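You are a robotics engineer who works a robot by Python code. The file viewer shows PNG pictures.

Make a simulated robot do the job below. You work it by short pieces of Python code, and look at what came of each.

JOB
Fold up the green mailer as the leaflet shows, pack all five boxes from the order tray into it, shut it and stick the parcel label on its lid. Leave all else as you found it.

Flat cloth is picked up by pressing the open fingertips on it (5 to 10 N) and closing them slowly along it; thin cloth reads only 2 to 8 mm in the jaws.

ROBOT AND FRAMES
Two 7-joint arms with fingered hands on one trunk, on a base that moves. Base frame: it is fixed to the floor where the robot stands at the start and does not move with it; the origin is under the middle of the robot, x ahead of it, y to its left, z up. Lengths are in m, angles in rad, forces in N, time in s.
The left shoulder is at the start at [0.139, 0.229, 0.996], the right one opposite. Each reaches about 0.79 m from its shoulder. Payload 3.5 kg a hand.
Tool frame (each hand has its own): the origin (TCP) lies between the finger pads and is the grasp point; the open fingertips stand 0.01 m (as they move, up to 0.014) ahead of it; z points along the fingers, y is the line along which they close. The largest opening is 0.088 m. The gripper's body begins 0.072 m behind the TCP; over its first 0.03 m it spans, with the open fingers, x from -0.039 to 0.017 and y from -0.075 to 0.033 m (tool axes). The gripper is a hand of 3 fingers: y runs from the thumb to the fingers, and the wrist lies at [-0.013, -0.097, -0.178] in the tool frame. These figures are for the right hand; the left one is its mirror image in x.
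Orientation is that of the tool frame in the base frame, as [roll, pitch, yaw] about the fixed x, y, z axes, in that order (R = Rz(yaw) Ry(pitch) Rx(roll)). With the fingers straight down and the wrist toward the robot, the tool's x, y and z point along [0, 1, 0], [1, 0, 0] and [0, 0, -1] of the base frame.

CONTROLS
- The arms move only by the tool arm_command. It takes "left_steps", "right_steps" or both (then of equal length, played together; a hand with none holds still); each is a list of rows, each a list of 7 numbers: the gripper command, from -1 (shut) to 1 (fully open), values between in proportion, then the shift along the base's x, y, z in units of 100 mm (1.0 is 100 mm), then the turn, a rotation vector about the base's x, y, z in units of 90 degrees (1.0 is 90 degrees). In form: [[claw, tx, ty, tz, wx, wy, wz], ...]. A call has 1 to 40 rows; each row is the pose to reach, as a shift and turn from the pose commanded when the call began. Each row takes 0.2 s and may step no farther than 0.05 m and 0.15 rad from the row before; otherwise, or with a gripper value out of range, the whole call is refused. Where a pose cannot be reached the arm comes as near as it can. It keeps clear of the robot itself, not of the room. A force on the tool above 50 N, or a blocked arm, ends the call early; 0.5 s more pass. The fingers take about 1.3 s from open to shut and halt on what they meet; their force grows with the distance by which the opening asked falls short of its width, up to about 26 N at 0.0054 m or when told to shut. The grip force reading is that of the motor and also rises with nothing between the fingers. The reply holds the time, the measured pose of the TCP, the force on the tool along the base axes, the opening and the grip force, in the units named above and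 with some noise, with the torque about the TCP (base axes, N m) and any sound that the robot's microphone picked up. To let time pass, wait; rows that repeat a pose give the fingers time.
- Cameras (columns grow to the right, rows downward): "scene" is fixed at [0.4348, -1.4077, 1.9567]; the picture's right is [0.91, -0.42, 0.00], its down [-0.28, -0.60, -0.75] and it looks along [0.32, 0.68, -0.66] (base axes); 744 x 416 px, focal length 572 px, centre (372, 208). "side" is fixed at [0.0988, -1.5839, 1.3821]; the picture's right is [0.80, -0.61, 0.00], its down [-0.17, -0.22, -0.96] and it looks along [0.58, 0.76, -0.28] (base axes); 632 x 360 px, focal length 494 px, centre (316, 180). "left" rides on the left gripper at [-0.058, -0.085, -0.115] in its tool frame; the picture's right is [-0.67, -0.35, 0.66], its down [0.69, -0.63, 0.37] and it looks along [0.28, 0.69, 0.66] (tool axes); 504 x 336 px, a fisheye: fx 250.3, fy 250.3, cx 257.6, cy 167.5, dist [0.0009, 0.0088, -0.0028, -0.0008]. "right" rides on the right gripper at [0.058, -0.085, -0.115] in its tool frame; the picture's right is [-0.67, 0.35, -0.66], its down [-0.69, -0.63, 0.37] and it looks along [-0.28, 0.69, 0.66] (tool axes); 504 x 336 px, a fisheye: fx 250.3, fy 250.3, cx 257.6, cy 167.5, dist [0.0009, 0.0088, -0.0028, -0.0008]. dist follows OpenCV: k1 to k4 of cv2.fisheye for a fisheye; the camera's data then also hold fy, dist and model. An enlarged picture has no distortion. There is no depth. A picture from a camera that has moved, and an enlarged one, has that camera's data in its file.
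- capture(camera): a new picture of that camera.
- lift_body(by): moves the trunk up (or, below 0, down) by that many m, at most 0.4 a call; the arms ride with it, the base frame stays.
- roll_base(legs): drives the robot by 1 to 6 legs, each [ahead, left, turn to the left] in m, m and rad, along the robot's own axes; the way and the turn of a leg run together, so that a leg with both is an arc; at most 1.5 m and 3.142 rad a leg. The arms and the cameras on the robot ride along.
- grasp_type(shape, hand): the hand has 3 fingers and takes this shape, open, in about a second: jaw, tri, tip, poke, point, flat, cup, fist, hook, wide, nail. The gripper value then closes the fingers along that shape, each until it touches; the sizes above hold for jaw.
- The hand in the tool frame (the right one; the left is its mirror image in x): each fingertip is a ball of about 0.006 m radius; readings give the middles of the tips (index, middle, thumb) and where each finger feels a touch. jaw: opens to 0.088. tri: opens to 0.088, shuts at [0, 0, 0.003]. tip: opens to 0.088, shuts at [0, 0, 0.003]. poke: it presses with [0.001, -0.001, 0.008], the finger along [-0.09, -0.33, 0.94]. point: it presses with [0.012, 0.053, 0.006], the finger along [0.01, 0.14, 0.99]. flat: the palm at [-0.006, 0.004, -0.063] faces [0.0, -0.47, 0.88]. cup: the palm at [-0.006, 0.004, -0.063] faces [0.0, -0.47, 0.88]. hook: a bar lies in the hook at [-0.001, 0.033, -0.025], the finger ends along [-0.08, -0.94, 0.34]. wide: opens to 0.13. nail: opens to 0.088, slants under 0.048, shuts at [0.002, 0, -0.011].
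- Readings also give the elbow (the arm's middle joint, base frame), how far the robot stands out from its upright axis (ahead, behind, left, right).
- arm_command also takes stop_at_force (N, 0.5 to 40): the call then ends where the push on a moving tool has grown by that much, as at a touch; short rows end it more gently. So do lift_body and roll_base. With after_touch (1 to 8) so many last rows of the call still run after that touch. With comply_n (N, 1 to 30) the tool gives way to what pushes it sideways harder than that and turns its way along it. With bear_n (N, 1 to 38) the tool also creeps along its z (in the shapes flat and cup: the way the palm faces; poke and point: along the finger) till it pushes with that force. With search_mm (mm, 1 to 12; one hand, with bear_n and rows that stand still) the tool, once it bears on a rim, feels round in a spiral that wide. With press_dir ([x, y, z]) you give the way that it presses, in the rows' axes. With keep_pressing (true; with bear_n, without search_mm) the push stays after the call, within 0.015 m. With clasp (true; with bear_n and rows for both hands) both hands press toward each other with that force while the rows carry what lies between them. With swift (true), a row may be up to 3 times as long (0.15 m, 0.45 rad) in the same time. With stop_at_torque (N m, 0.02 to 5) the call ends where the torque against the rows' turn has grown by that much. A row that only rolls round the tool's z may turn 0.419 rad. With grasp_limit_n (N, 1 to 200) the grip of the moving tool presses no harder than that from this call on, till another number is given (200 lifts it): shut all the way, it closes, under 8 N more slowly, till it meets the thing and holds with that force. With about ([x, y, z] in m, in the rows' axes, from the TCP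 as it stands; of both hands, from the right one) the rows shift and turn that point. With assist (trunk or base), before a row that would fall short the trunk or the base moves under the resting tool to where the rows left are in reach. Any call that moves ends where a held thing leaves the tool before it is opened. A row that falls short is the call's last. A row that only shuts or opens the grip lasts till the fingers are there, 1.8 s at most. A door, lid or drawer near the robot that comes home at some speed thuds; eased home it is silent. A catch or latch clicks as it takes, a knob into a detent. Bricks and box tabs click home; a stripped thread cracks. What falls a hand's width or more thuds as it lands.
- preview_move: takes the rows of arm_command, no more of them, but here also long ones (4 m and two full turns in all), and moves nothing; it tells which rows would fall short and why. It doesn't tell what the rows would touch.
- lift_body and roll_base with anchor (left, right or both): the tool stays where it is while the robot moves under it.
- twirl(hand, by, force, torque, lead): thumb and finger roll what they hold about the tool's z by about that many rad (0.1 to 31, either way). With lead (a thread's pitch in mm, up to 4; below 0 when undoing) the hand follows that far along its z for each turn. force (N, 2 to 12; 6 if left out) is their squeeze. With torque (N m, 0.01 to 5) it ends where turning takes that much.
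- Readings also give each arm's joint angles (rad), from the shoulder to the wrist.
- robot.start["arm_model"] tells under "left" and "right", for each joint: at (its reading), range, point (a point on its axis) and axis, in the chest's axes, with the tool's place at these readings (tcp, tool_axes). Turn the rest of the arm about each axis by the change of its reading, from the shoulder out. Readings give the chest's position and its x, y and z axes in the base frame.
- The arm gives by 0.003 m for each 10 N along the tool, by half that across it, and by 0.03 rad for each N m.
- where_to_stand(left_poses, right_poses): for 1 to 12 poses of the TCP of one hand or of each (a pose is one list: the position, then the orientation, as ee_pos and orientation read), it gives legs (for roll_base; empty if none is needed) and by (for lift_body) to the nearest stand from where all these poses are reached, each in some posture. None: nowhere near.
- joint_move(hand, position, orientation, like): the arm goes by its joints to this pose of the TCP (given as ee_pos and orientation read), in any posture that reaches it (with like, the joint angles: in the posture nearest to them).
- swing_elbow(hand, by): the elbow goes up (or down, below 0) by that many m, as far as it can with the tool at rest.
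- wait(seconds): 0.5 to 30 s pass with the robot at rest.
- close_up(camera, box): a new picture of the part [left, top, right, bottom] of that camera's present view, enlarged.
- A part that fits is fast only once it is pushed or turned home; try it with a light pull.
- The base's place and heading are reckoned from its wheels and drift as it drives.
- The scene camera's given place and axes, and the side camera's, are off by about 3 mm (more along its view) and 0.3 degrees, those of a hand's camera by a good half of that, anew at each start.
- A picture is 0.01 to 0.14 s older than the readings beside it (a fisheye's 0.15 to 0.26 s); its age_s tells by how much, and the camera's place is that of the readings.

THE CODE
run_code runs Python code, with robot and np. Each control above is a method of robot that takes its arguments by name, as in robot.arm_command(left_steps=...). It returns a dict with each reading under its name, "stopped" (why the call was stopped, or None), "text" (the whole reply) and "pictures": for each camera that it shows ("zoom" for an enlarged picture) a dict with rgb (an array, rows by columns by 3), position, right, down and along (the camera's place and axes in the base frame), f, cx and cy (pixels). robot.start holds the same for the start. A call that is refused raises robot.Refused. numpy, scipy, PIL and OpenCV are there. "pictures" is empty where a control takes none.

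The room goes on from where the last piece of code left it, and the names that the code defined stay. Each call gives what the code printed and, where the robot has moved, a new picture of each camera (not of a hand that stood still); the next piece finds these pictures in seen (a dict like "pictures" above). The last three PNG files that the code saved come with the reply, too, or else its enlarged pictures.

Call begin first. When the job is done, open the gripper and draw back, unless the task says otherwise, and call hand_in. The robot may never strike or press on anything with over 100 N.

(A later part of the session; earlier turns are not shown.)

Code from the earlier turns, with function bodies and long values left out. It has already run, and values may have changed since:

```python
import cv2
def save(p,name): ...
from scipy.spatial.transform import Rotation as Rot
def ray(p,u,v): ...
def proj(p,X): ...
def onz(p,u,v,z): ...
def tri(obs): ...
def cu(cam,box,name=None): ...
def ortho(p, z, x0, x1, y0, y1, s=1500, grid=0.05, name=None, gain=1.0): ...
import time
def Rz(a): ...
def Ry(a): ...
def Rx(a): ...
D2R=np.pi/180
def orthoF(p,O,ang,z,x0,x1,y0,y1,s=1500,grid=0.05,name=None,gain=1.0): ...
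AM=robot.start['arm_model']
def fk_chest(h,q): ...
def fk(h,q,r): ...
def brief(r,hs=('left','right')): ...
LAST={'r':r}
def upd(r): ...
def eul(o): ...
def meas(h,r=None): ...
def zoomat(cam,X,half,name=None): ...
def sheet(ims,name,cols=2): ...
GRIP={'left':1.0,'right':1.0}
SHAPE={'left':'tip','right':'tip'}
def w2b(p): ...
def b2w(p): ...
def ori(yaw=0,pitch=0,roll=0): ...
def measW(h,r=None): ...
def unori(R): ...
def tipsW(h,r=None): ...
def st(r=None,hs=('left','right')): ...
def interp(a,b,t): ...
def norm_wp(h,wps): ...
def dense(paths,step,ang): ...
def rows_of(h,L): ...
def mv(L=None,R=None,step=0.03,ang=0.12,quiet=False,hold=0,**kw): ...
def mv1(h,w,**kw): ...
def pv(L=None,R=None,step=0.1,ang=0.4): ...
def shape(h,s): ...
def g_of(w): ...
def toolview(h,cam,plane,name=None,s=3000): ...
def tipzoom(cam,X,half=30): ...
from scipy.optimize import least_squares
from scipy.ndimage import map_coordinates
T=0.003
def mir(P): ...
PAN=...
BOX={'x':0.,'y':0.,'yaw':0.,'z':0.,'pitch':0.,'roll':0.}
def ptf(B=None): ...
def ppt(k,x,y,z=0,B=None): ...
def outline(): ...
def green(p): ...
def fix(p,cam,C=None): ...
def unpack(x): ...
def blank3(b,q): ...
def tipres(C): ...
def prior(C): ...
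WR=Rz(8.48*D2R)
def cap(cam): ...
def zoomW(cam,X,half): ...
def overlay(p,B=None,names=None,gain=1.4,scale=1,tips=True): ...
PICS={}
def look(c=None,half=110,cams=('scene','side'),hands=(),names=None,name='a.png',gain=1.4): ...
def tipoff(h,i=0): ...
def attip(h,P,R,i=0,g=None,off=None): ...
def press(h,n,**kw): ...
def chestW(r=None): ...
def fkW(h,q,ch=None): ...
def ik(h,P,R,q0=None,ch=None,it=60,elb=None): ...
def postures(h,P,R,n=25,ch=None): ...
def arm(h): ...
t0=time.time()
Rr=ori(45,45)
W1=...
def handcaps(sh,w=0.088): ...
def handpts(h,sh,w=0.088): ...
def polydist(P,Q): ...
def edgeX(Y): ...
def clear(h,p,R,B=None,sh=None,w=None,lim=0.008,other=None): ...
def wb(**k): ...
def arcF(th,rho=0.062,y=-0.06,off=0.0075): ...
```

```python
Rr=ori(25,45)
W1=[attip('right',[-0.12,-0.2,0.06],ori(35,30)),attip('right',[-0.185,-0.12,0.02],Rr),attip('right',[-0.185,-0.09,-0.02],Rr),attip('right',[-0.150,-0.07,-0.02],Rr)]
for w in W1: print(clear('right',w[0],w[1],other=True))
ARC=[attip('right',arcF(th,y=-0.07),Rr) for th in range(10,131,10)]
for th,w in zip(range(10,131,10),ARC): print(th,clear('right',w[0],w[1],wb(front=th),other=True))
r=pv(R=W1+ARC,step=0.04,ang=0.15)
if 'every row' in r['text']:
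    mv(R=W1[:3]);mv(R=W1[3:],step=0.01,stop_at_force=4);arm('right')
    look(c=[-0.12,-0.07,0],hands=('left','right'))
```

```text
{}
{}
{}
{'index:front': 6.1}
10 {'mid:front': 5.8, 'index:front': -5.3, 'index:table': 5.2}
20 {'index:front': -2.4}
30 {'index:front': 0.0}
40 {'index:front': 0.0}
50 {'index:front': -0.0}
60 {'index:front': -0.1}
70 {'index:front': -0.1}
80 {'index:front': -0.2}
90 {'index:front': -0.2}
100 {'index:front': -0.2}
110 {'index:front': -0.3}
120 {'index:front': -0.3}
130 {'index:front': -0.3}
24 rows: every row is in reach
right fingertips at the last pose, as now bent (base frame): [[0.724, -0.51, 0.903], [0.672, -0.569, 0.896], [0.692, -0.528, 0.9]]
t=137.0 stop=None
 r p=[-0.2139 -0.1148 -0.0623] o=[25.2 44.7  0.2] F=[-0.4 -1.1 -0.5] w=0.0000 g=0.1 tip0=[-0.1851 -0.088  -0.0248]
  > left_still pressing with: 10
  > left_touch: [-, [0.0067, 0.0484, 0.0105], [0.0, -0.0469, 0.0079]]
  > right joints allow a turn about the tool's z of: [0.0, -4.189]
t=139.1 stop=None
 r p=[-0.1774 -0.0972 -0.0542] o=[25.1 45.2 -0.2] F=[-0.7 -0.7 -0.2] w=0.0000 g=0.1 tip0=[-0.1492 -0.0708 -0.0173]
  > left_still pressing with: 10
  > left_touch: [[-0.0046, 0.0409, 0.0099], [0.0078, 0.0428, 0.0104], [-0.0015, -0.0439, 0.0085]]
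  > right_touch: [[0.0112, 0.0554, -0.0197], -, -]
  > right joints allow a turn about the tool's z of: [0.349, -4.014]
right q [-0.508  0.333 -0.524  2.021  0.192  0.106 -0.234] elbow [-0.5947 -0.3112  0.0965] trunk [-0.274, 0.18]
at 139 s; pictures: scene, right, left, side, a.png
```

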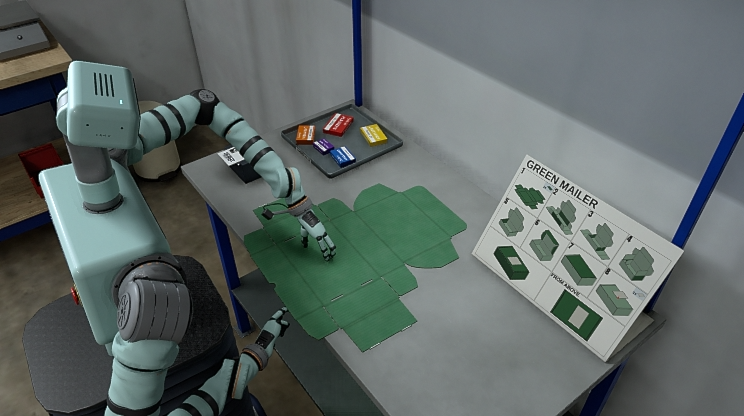

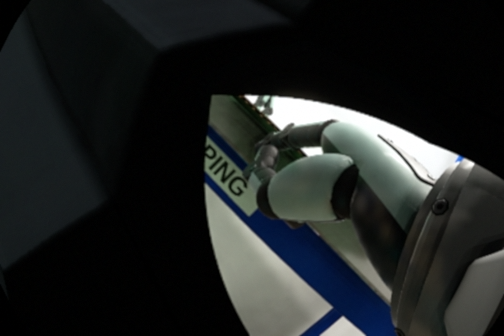

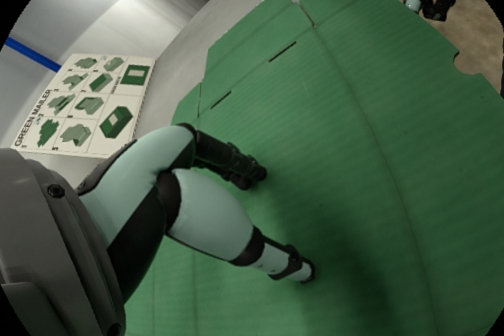

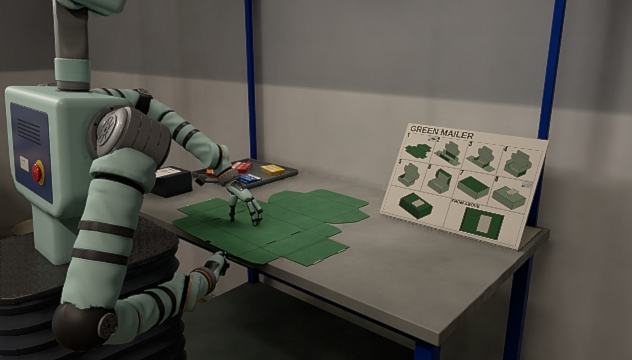

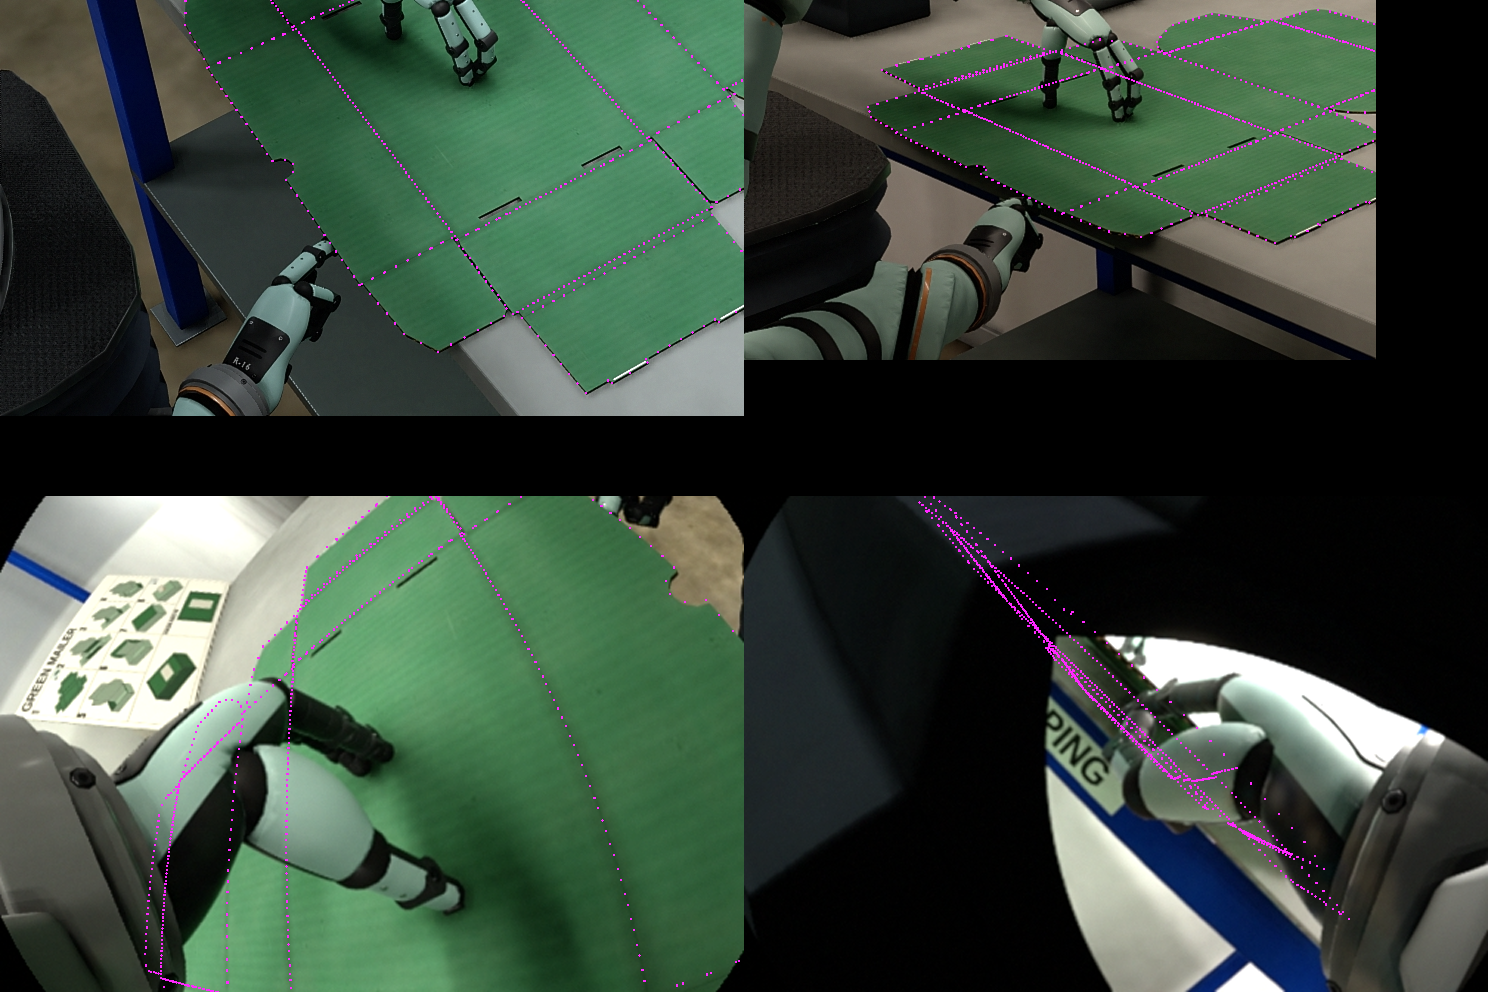

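```python
def meanF(h,sec=0.8):
    r=upd(robot.wait(seconds=sec));return np.round(np.array(r[h+'_mean force'])@WR,2)
print(meanF('right'))
for a,b in[(0,3),(3,6),(6,9)]:
    mv(R=ARC[a:b],step=0.008,stop_at_force=8);print(meanF('right'),meanF('left'))
BOX['front']=90
look(c=[-0.08,0,0.03],hands=('left','right'))
```

```text
[-0.52 -0.12 -0.54]
t=142.2 stop=None
 r p=[-0.1697 -0.0974 -0.0143] o=[25.  45.1  0. ] F=[-1.3 -2.6 -3.8] w=0.0000 g=0.1 tip0=[-0.1402 -0.0717  0.0232]
  > left_still pressing with: 10
  > left_touch: [[-0.0052, 0.0451, 0.0086], [0.0061, 0.0445, 0.0086], [-0.0002, -0.0456, 0.0074]]
  > right_touch: [[0.0101, 0.0551, -0.0186], -, -]
  > right joints allow a turn about the tool's z of: [0.349, -4.189]
[-1.77 -1.82 -4.29] [-0.19  1.45 10.9 ]
t=145.7 stop=None
 r p=[-0.1496 -0.0982  0.015 ] o=[25.3 44.8 -0.2] F=[-2.6 -1.  -4.7] w=0.0807 g=0.1 tip0=[-0.1214 -0.0719  0.0512]
  > left_still pressing with: 10
  > left_touch: [[-0.0053, 0.0456, 0.0081], [0.0058, 0.0454, 0.009], [-0.0002, -0.047, 0.0073]]
  > right_touch: [[0.0096, 0.0564, -0.0009], -, -]
  > right joints allow a turn about the tool's z of: [0.349, -4.363]
[-2.46 -0.51 -4.5 ] [ 1.99 -0.32 10.58]
t=149.1 stop=None
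 r p=[-0.1209 -0.0968  0.0264] o=[25.3 45.  -0.2] F=[-3.4 -0.3 -1.9] w=0.0803 g=0.1 tip0=[-0.0937 -0.0711  0.0658]
  > left_still pressing with: 10
  > left_touch: [[-0.0034, 0.0453, 0.0088], [0.0067, 0.0474, 0.0094], [-0.0003, -0.0447, 0.0078]]
  > right_touch: [[0.0089, 0.0585, 0.0019], -, -]
  > right joints allow a turn about the tool's z of: [0.349, -4.189]
[-3.33 -0.78 -2.58] [2.36 0.82 9.81]
at 151 s; pictures: scene, right, left, side, a.png
```

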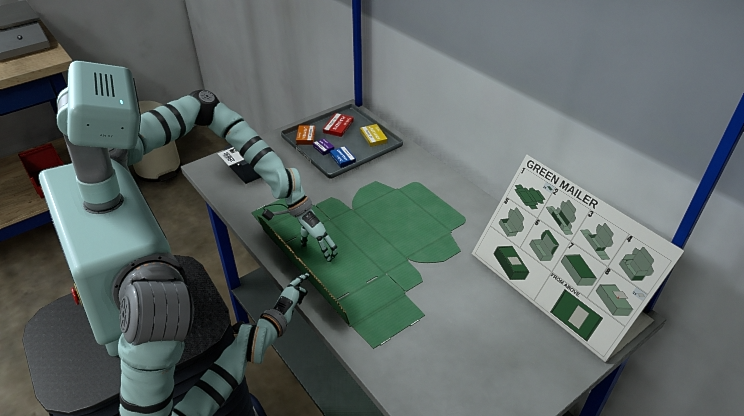

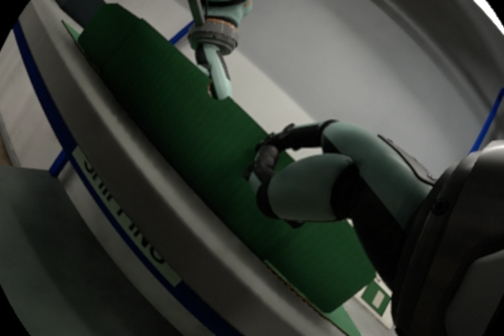

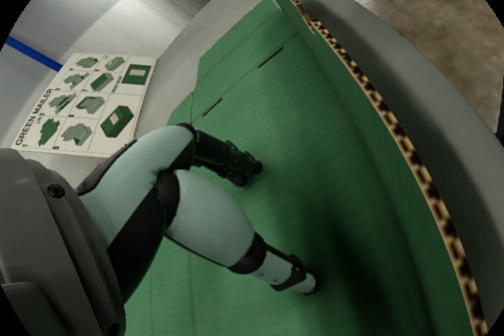

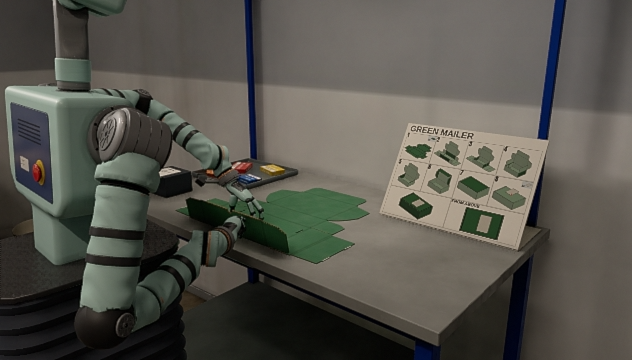

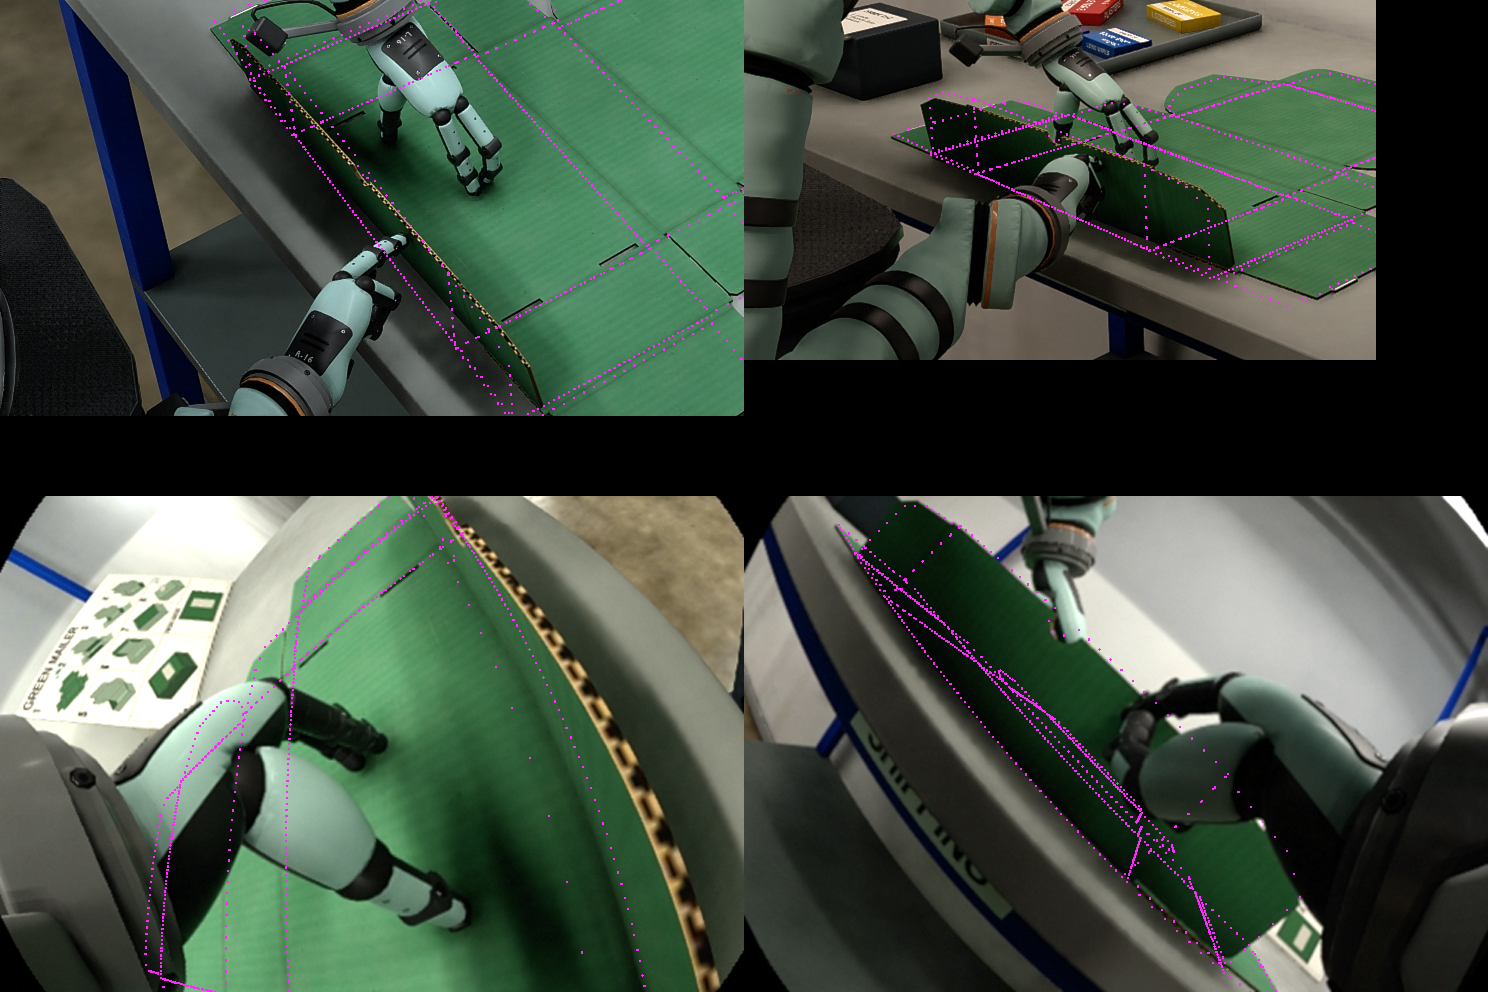

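```python
def free_samples():
    S=[]
    polys={k:np.array(v[3]) for k,v in PAN.items()}
    for k,P in polys.items():
        for a,b in zip(P,np.roll(P,-1,0)):
            L=np.linalg.norm(b-a)
            if L<0.012: continue
            t_=(b-a)/L
            for t in np.arange(0.004,L-0.003,0.007):
                q=a+t_*t
                nb=[j for j,Q in polys.items() if j!=k and polydist(Q,q[None])[0]<2e-4 and (PAN[j][0]==k or PAN[k][0]==j)]
                if nb and PAN[k][0]!=nb[0]: continue
                S.append((k,q,t_,bool(nb)))
    return S
FS=free_samples();FSk=np.array([s[0] for s in FS]);FSq=np.array([[*s[1],0] for s in FS]);FSt=np.array([[*s[2],0] for s in FS]);FSh=np.array([s[3] for s in FS])
def fs3(B,sel=None):
    F=ptf(B);X=np.zeros((len(FS),3));Tn=np.zeros((len(FS),3))
    for k in PAN:
        m=FSk==k;X[m]=FSq[m]@F[k][0].T+F[k][1];Tn[m]=FSt[m]@F[k][0].T
    return X,Tn
def robot_spheres():
    P=[];r=[]
    for h in('left','right'):
        N,p,rr=handpts(h,SHAPE[h],(GRIP[h]+1)/2*0.088);q,R=measW(h);P.append(p[::2]@R.T+q);r.append(rr[::2]+0.003)
        pts=fkW(h,LAST['r'][h+'_joint angles'])[2]
        for a,b,rad in[(pts[1],pts[3],0.065),(pts[3],pts[6],0.06)]:
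            P.append(np.linspace(a,b,10));r.append(np.full(10,rad))
    return np.concatenate(P),np.concatenate(r)
def visible(X,o,B,sph):
    F=ptf(B);vis=np.ones(len(X),bool);d=X-o;L=np.linalg.norm(d,axis=1);d=d/L[:,None]
    for k in PAN:
        R,t=F[k];ol=(o-t)@R;dl=d@R
        with np.errstate(all='ignore'): s=-ol[2]/dl[:,2]
        m=(s>0)&(s<L-0.007)
        if m.any():
            hit=polydist(np.array(PAN[k][3]),ol[:2]+dl[m,:2]*s[m,None])<0.002
            vis[np.where(m)[0][hit]]=False
    C,r=sph;keep=np.linalg.norm(C-o,axis=1)>r+0.012;C=C[keep]-o;r=r[keep]
    s=d@C.T;dd=np.sqrt(np.maximum((C**2).sum(1)[None]-s**2,0))
    vis&=~((dd<r[None])&(s>0)&(s<L[:,None]+0.005)).any(1)
    return vis
def fit(keys,cams=None,rngs=(0.012,0.007,0.004,0.003),apply=True,pics=None):
    B=dict(BOX);pics=pics or [PICS[c] for c in(cams or LOOKED)];sph=robot_spheres()
    sc=np.array([0.001 if k in'xyz' else 1. for k in keys]);x0=np.array([B[k] for k in keys])/sc;x=x0.copy()
    imgs=[np.log(cv2.GaussianBlur(p['rgb'].astype(np.float32),(0,0),0.7)+12) for p in pics]
    for rng in rngs:
        X,Tn=fs3(B);O=[]
        for p,im in zip(pics,imgs):
            H,W=im.shape[:2];o=b2w(p['position'])
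            bent=np.array([abs(B[k])>25 if k!='base' else False for k in FSk])
            uv=proj(p,w2b(X));ok=(~FSh|bent)&(((w2b(X)-p['position'])@p['along'])>0.02)&(uv.min(1)>8)&(uv[:,0]<W-8)&(uv[:,1]<H-8)
            if p.get('model'): ok&=np.hypot(uv[:,0]-257,uv[:,1]-167)<262
            idx=np.where(ok)[0]
            if len(idx): idx=idx[visible(X[idx],o,B,sph)]
            if len(idx)==0: O.append(None);continue
            tg=proj(p,w2b(X[idx]+Tn[idx]*0.002))-uv[idx];ln=np.linalg.norm(tg,axis=1);n=np.c_[-tg[:,1],tg[:,0]]/ln[:,None];tg=tg/ln[:,None]
            ppm=p['f']/np.linalg.norm(X[idx]-o,axis=1);ts=np.arange(-rng-0.003,rng+0.00301,0.0005)
            prof=0
            for sft in(-1.5,0,1.5):
                P=uv[idx][:,None]+n[:,None]*(ts[None,:,None]*ppm[:,None,None])+tg[:,None]*sft
                prof=prof+np.stack([map_coordinates(im[...,c],[P[...,1],P[...,0]],order=1,mode='nearest') for c in range(3)],-1)/3
            prof=np.concatenate([prof,2.5*(prof[...,1:2]-0.5*(prof[...,0:1]+prof[...,2:3]))],-1)
            g=np.linalg.norm(np.diff(prof,axis=1),axis=2);ker=np.array([.3,.7,1,1,1,1,1,1,1,1,.7,.3]);
            sco=np.stack([np.convolve(a,ker*np.hanning(14)[1:-1]**0.5,'valid') for a in g]);tt=ts[6:6+sco.shape[1]]
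            sco=sco*np.exp(-0.5*(tt/(rng*1.3))**2);j=sco.argmax(1);good=(sco.max(1)>0.12)&(j>0)&(j<len(tt)-1)&(ln>0.0006*ppm)
            O.append((idx[good],(uv[idx]+n*(tt[j]*ppm)[:,None])[good],n[good],ppm[good]))
        def res(x):
            Bx={**B,**dict(zip(keys,x*sc))};X,_=fs3(Bx)
            return np.concatenate([((proj(p,w2b(X[o[0]]))-o[1])*o[2]).sum(1)/o[3]*1000 for p,o in zip(pics,O) if o is not None and len(o[0])]+[(x-x0)*0.03])
        sol=least_squares(res,x,loss='cauchy',f_scale=max(1.2,rng*250),max_nfev=25);x=sol.x;B.update(dict(zip(keys,x*sc)))
    sd=np.sqrt(np.diag(np.linalg.inv(sol.jac.T@sol.jac)))*2
    print('fit',{k:'%.1f(%.1f)'%(v,s) for k,v,s in zip(keys,x,sd)},'n',len(sol.fun),'med',round(float(np.median(np.abs(sol.fun))),2))
    if apply: BOX.update({k:float(v) for k,v in B.items()})
    return B
LOOKED=['scene','side','left','right']
def show(names=None,name='a.png',gain=1.4):
    sheet([overlay(PICS[c],names=names,gain=gain,scale=1.476 if c in('left','right') else 1) for c in LOOKED],name)
def look(c=None,half=120,cams=('scene','side'),hands=('left','right'),keys=None,names=None,name='a.png',gain=1.4,rngs=(0.012,0.007,0.004,0.003)):
    global LOOKED
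    c=[BOX['x'],BOX['y'],0.05] if c is None else c
    for cam in cams: PICS[cam]=zoomW(cam,c,half*(1 if cam=='scene' else 0.95))
    for h in hands: PICS[h]=cap(h)
    LOOKED=list(cams)+list(hands)
    if keys: fit(keys.split(),rngs=rngs)
    show(names,name,gain)
BOX.update(x=0.004,y=0.0,yaw=3.5,front=84)
t0=time.time();look(keys='x y yaw front',half=150);print(time.time()-t0)
```

```text
fit {'x': '9.3(0.2)', 'y': '-1.6(0.3)', 'yaw': '3.5(0.0)', 'front': '78.5(0.2)'} n 949 med 0.52
6.379502534866333
at 151 s; pictures: a.png
```

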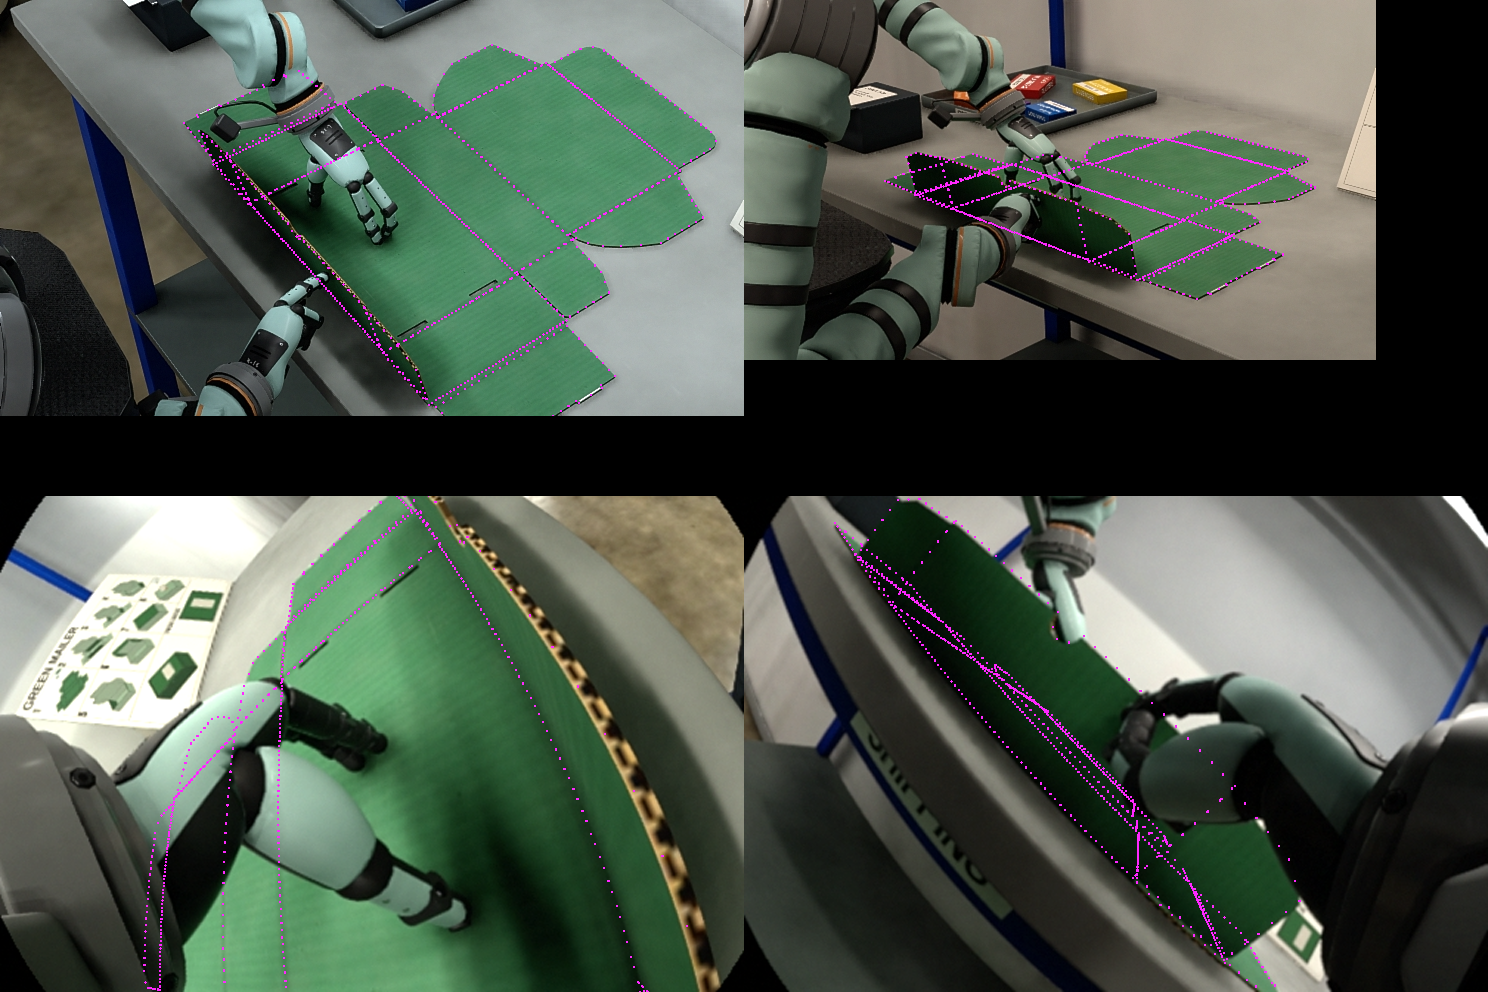

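```python
mv(R=[attip('right',[-0.13,-0.06,0.055],Rr),attip('right',[-0.165,-0.03,0.05],Rr)],step=0.01)
BOX['front']=58
look(keys='x y yaw front',half=150,rngs=(0.02,0.012,0.007,0.004))
```

```text
t=153.1 stop=None
 r p=[-0.1937 -0.0546  0.0142] o=[24.5 45.   0.3] F=[ 0.4 -0.6 -0.2] w=0.0001 g=0.1 tip0=[-0.1642 -0.0286  0.0514]
  > left_still pressing with: 10
  > left_touch: [[-0.0041, 0.0444, 0.01], [0.0075, 0.0481, 0.0092], [-0.0003, -0.0446, 0.0075]]
  > right joints allow a turn about the tool's z of: [0.0, -4.538]
fit {'x': '9.5(0.2)', 'y': '-1.5(0.3)', 'yaw': '3.4(0.1)', 'front': '49.9(0.2)'} n 940 med 0.51
at 153 s; pictures: scene, right, side, a.png
```

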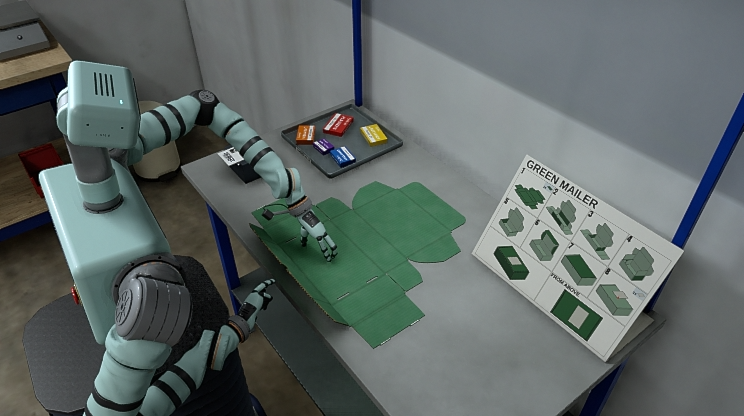

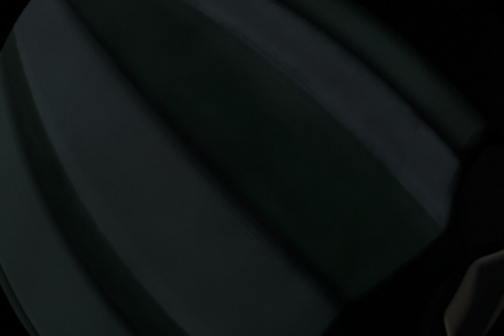

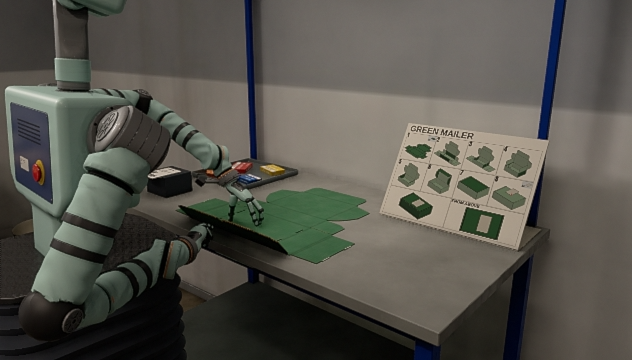

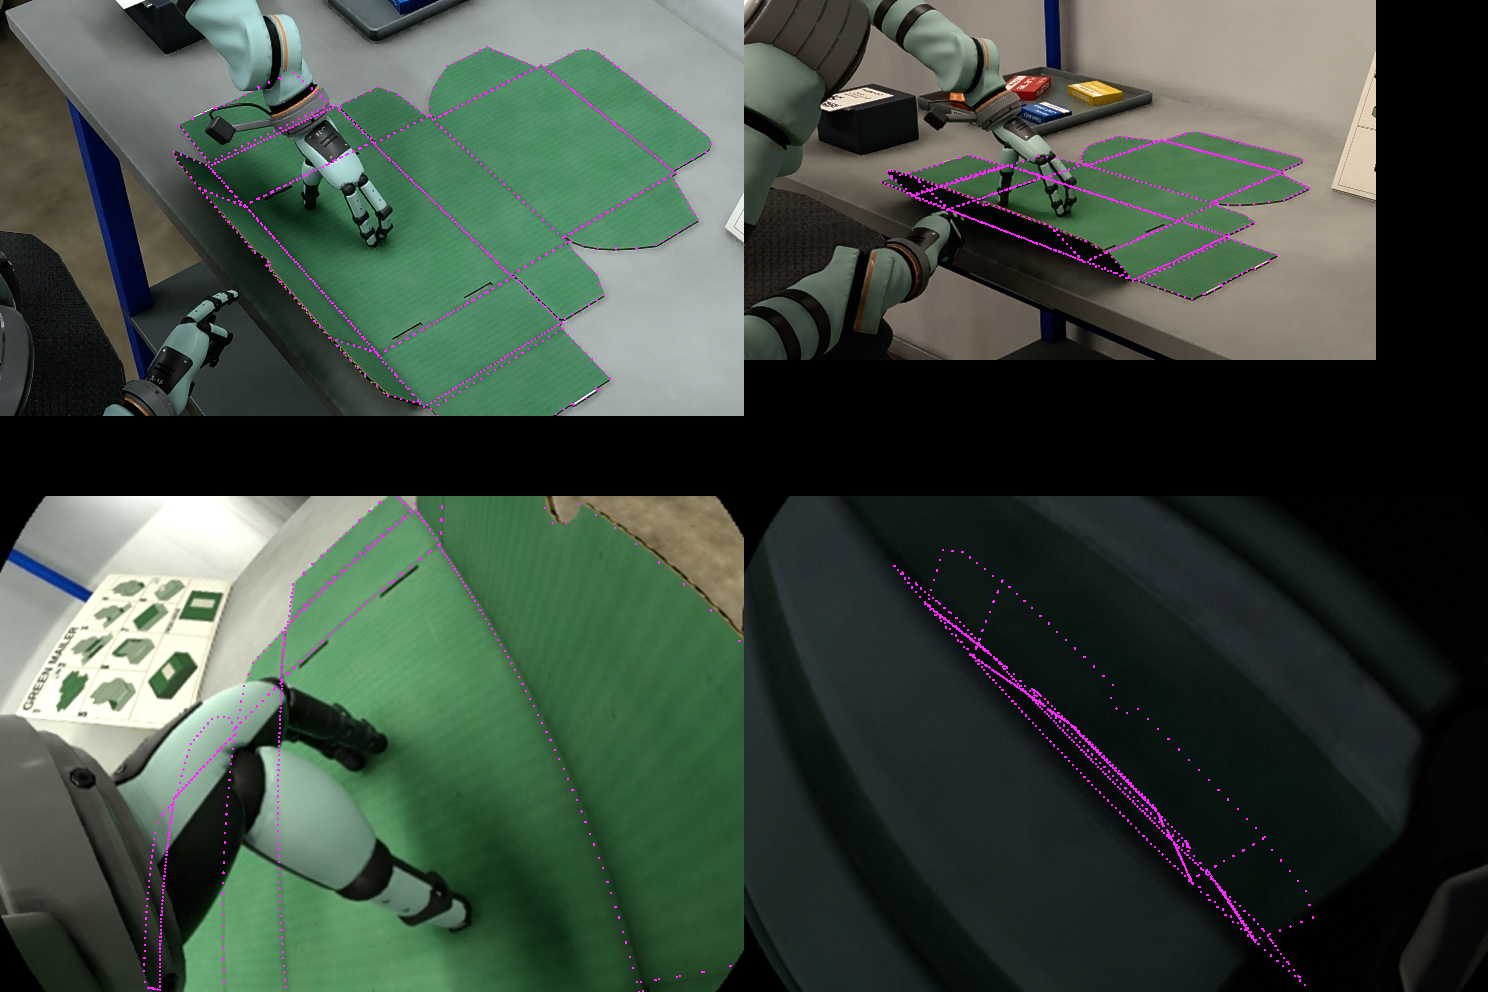

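```python
def bp(x,y,z=0): return Rz(BOX['yaw']*D2R)@np.array([x,y,z])+[BOX['x'],BOX['y'],0]
def bo(yaw=0,pitch=0,roll=0): return ori(yaw+BOX['yaw'],pitch,roll)
def hold(h,P,R,n=16,g=None,up=0.03,z0=0.02):
    P=np.array(P,float);p,_=measW(h)
    mv1(h,[(p+[0,0,max(0,up-p[2])],None)],quiet=True)
    mv1(h,[([P[0],P[1],max(up,z0)],R,g),([P[0],P[1],z0],R)],quiet=True)
    mv1(h,[([P[0],P[1],0.004],R)],step=0.003,stop_at_force=3,quiet=True)
    return press(h,n)
hold('left',bp(0.005,0.0),bo(-85),16)
Rr=bo(25,35)
def chk(h,ws,Bs=None,lim=0.006,other=True):
    for i,w in enumerate(ws):
        c=clear(h,w[0],w[1],None if Bs is None else Bs[i],lim=lim,other=other,w=None if len(w)<3 or w[2] is None else (w[2]+1)/2*0.088)
        if c: print('  wp',i,c)
ths=list(range(50,121,10))
ARC=[attip('right',arcF(th,y=-0.022),Rr) for th in ths]
chk('right',ARC,[wb(front=t) for t in ths]);print(clear('left',*measW('left'),wb(front=122),lim=0.02))
pv(R=ARC,step=0.04,ang=0.15)
```

```text
t=158.5 stop=None
 l p=[ 0.0131 -0.0026  0.0114] o=[-81.8   1.    0.4] F=[-1.7  2.4 14.6] w=0.0799 g=0.0 tip0=[ 0.0146 -0.0463  0.0086]
  > left_mean force: [-1.33, 1.52, 14.61]
  > left_still pressing with: 16
  > left_touch: [[-0.0044, 0.0426, 0.0088], [0.0078, 0.0475, 0.0098], [0.0004, -0.0458, 0.0079]]
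  > right_mean force: [-0.1, -0.03, -0.04]
  > left joints allow a turn about the tool's z of: [1.222, -0.175]
  wp 0 {'index:front': 0.0}
  wp 1 {'index:front': 0.1}
  wp 2 {'index:front': 0.2}
  wp 3 {'index:front': 0.3}
  wp 4 {'index:front': 0.4}
  wp 5 {'index:front': 0.4}
  wp 6 {'index:front': 0.5}
  wp 7 {'index:front': 0.5}
{'mid:base': 0.3, 'thumb:base': -0.4, 'index:base': 0.2, 'mid:table': 3.3, 'thumb:table': 2.6, 'index:table': 3.2}
9 rows: every row is in reach
right fingertips at the last pose, as now bent (base frame): [[0.717, -0.469, 0.912], [0.67, -0.53, 0.918], [0.687, -0.488, 0.915]]
at 159 s; pictures: scene, left, side
```

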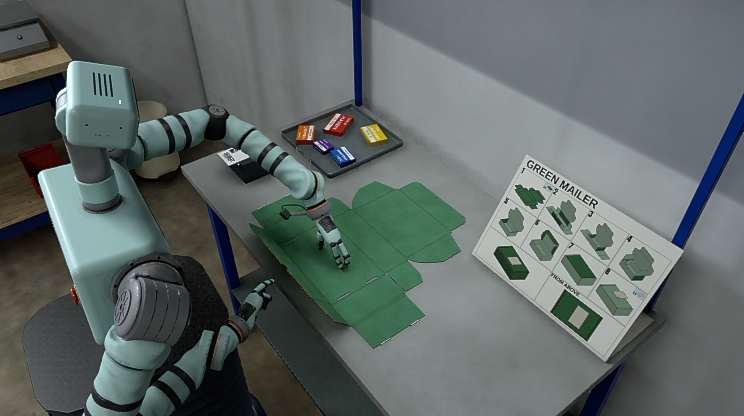

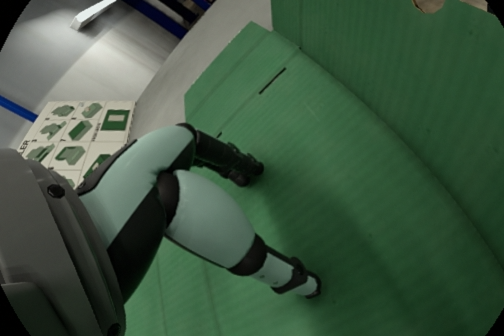

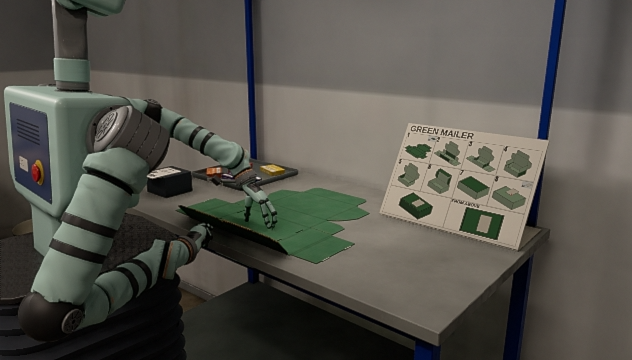

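```python
mv(R=[attip('right',arcF(50,y=-0.022,off=0.02),Rr)],step=0.015,quiet=True)
mv(R=ARC,step=0.008,stop_at_force=9);print(meanF('right'))
BOX['front']=117
look(keys='x y yaw front',half=150,name='b.png')
mv(R=[attip('right',arcF(t,y=-0.022),Rr) for t in(105,90,75)],step=0.01)
BOX['front']=88
look(keys='x y yaw front',half=150,rngs=(0.02,0.012,0.007,0.004))
```

```text
t=163.7 stop=None
 r p=[-0.0808 -0.0574  0.0285] o=[29.2 35.2 -0.2] F=[-4.1  0.3  0.9] w=0.0001 g=0.1 tip0=[-0.0485 -0.0251  0.0612]
  > left_still pressing with: 16
  > left_touch: [[-0.0049, 0.043, 0.0093], [0.0079, 0.0485, 0.0086], [0.0002, -0.0464, 0.0078]]
  > right_touch: [[0.0092, 0.0593, 0.0039], -, -]
  > right joints allow a turn about the tool's z of: [0.349, -6.283]
[-4.03  0.85  0.45]
fit {'x': '9.4(0.2)', 'y': '-1.8(0.3)', 'yaw': '3.5(0.0)', 'front': '117.5(0.4)'} n 817 med 0.5
t=166.3 stop=None
 r p=[-0.1282 -0.0628  0.029 ] o=[28.1 34.8  0.4] F=[-0.7  0.4 -0.3] w=0.0001 g=0.1 tip0=[-0.0946 -0.0337  0.0589]
  > left_still pressing with: 16
  > left_touch: [-, [0.0074, 0.0479, 0.0086], [-0.0035, -0.0484, 0.0082]]
  > right joints allow a turn about the tool's z of: [0.175, -5.236]
fit {'x': '9.7(0.2)', 'y': '-2.1(0.3)', 'yaw': '3.5(0.0)', 'front': '79.1(0.3)'} n 854 med 0.51
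at 167 s; pictures: scene, right, left, side, b.png, a.png
```

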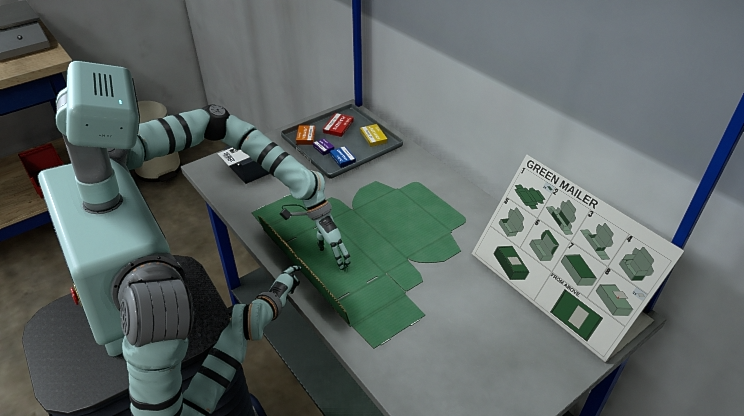

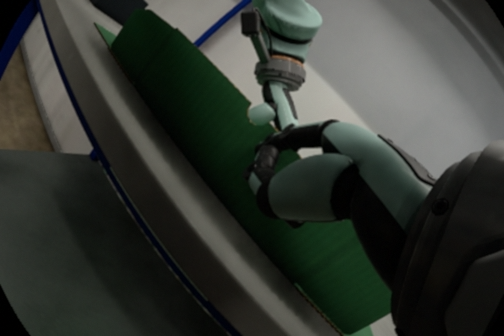

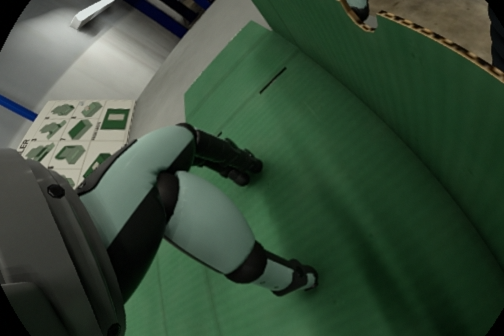

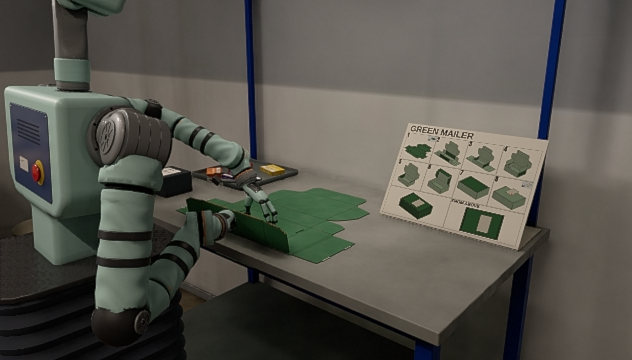

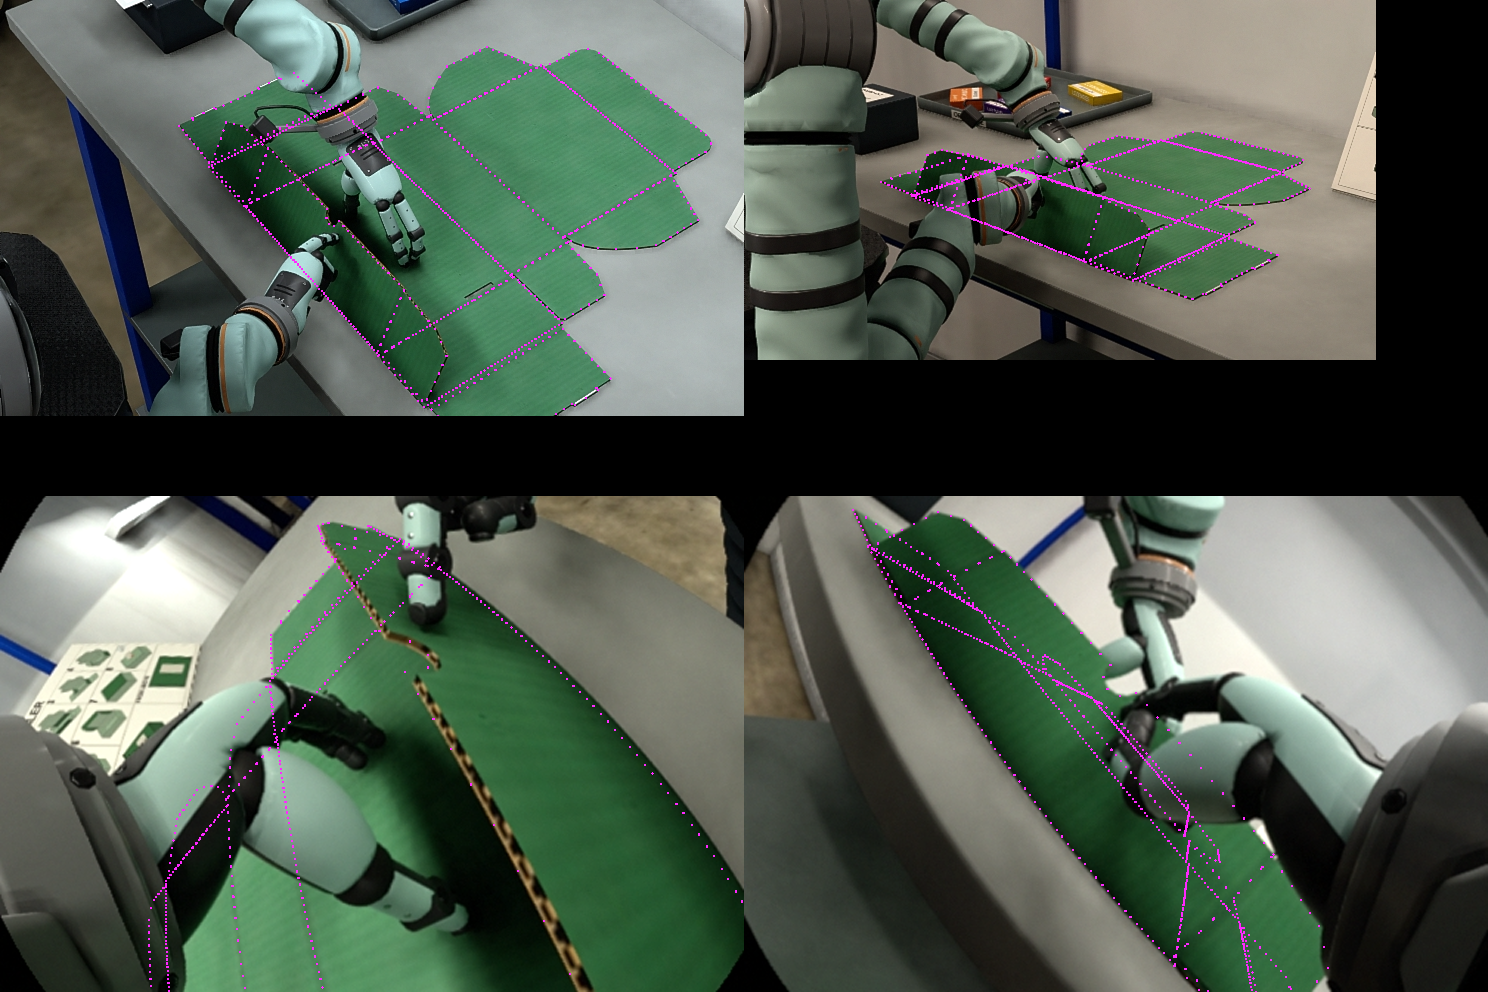

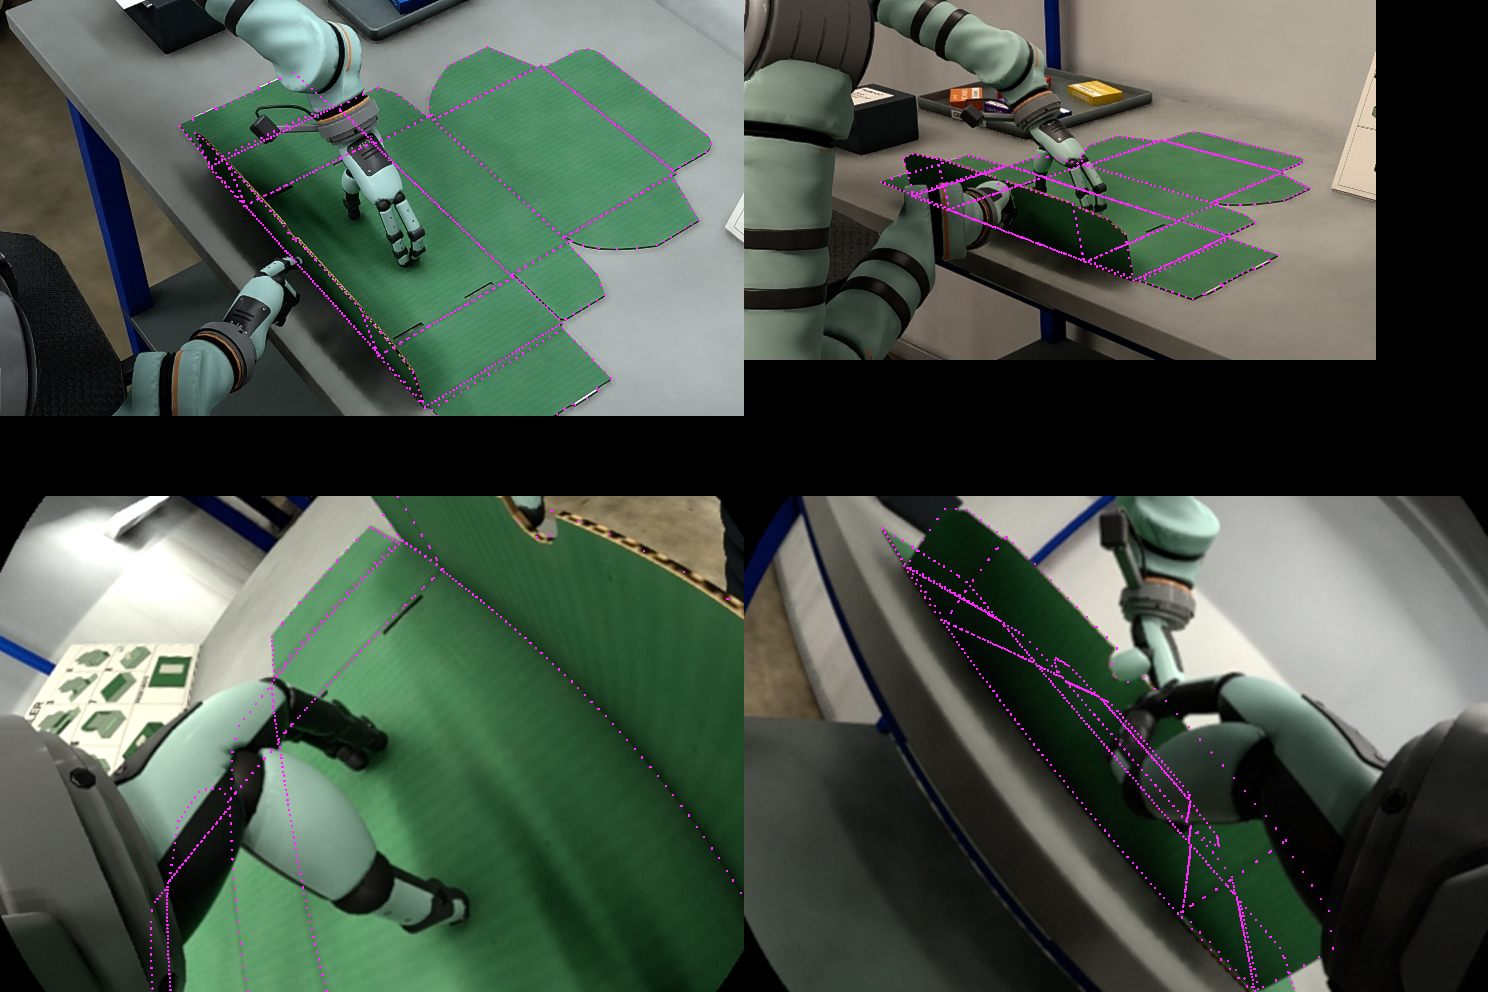

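```python
ths=[85,95,105,115,125,131,135]
ARC=[attip('right',arcF(th,y=-0.022),bo(25,35-max(0,th-100)*0.4)) for th in ths]
chk('right',ARC,[wb(front=t) for t in ths]);print(clear('left',*measW('left'),wb(front=135),lim=0.02))
mv(R=ARC,step=0.008,stop_at_force=9);print(meanF('right'))
BOX['front']=132
look(keys='x y yaw front',half=150,name='b.png')
mv(R=[attip('right',arcF(t,y=-0.022),Rr) for t in(115,100,85,70)],step=0.01)
BOX['front']=90
look(keys='x y yaw front',half=150,rngs=(0.02,0.012,0.007,0.004))
```

```text
wp 0 {'index:front': 0.7}
  wp 1 {'index:front': 0.7}
  wp 2 {'index:front': 0.8}
  wp 3 {'index:front': 0.8}
  wp 4 {'index:front': 0.7}
  wp 5 {'index:front': 0.7}
  wp 6 {'index:front': 0.7}
{'mid:base': -0.5, 'thumb:base': -0.8, 'index:base': -0.6, 'thumb:front': 17.1, 'mid:table': 2.5, 'thumb:table': 2.2, 'index:table': 2.4}
t=170.2 stop=None
 r p=[-0.0736 -0.0592  0.0321] o=[28.6 21.2  0.1] F=[-4.9 -0.1  1.6] w=0.0807 g=0.0 tip0=[-0.0367 -0.0248  0.052 ]
  > left_still pressing with: 16
  > left_touch: [-, [0.0083, 0.0476, 0.0087], [-0.0035, -0.0476, 0.008]]
  > right_touch: [[0.0098, 0.0584, 0.0038], -, -]
  > right joints allow a turn about the tool's z of: [0.349, -6.109]
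[-4.1  -0.22  1.56]
fit {'x': '9.6(0.2)', 'y': '-2.0(0.3)', 'yaw': '3.5(0.1)', 'front': '131.2(0.4)'} n 747 med 0.51
t=174.2 stop=None
 r p=[-0.1334 -0.0612  0.0274] o=[28.2 34.8 -0.1] F=[0.3 0.5 0.1] w=0.0001 g=0.1 tip0=[-0.1007 -0.0313  0.0573]
  > left_still pressing with: 16
  > left_touch: [-, [0.0084, 0.0486, 0.0102], [-0.0029, -0.0472, 0.0082]]
  > right joints allow a turn about the tool's z of: [0.349, -4.189]
fit {'x': '9.7(0.2)', 'y': '-1.9(0.3)', 'yaw': '3.5(0.0)', 'front': '95.5(0.3)'} n 874 med 0.55
at 177 s; pictures: scene, right, left, side, b.png, a.png
```

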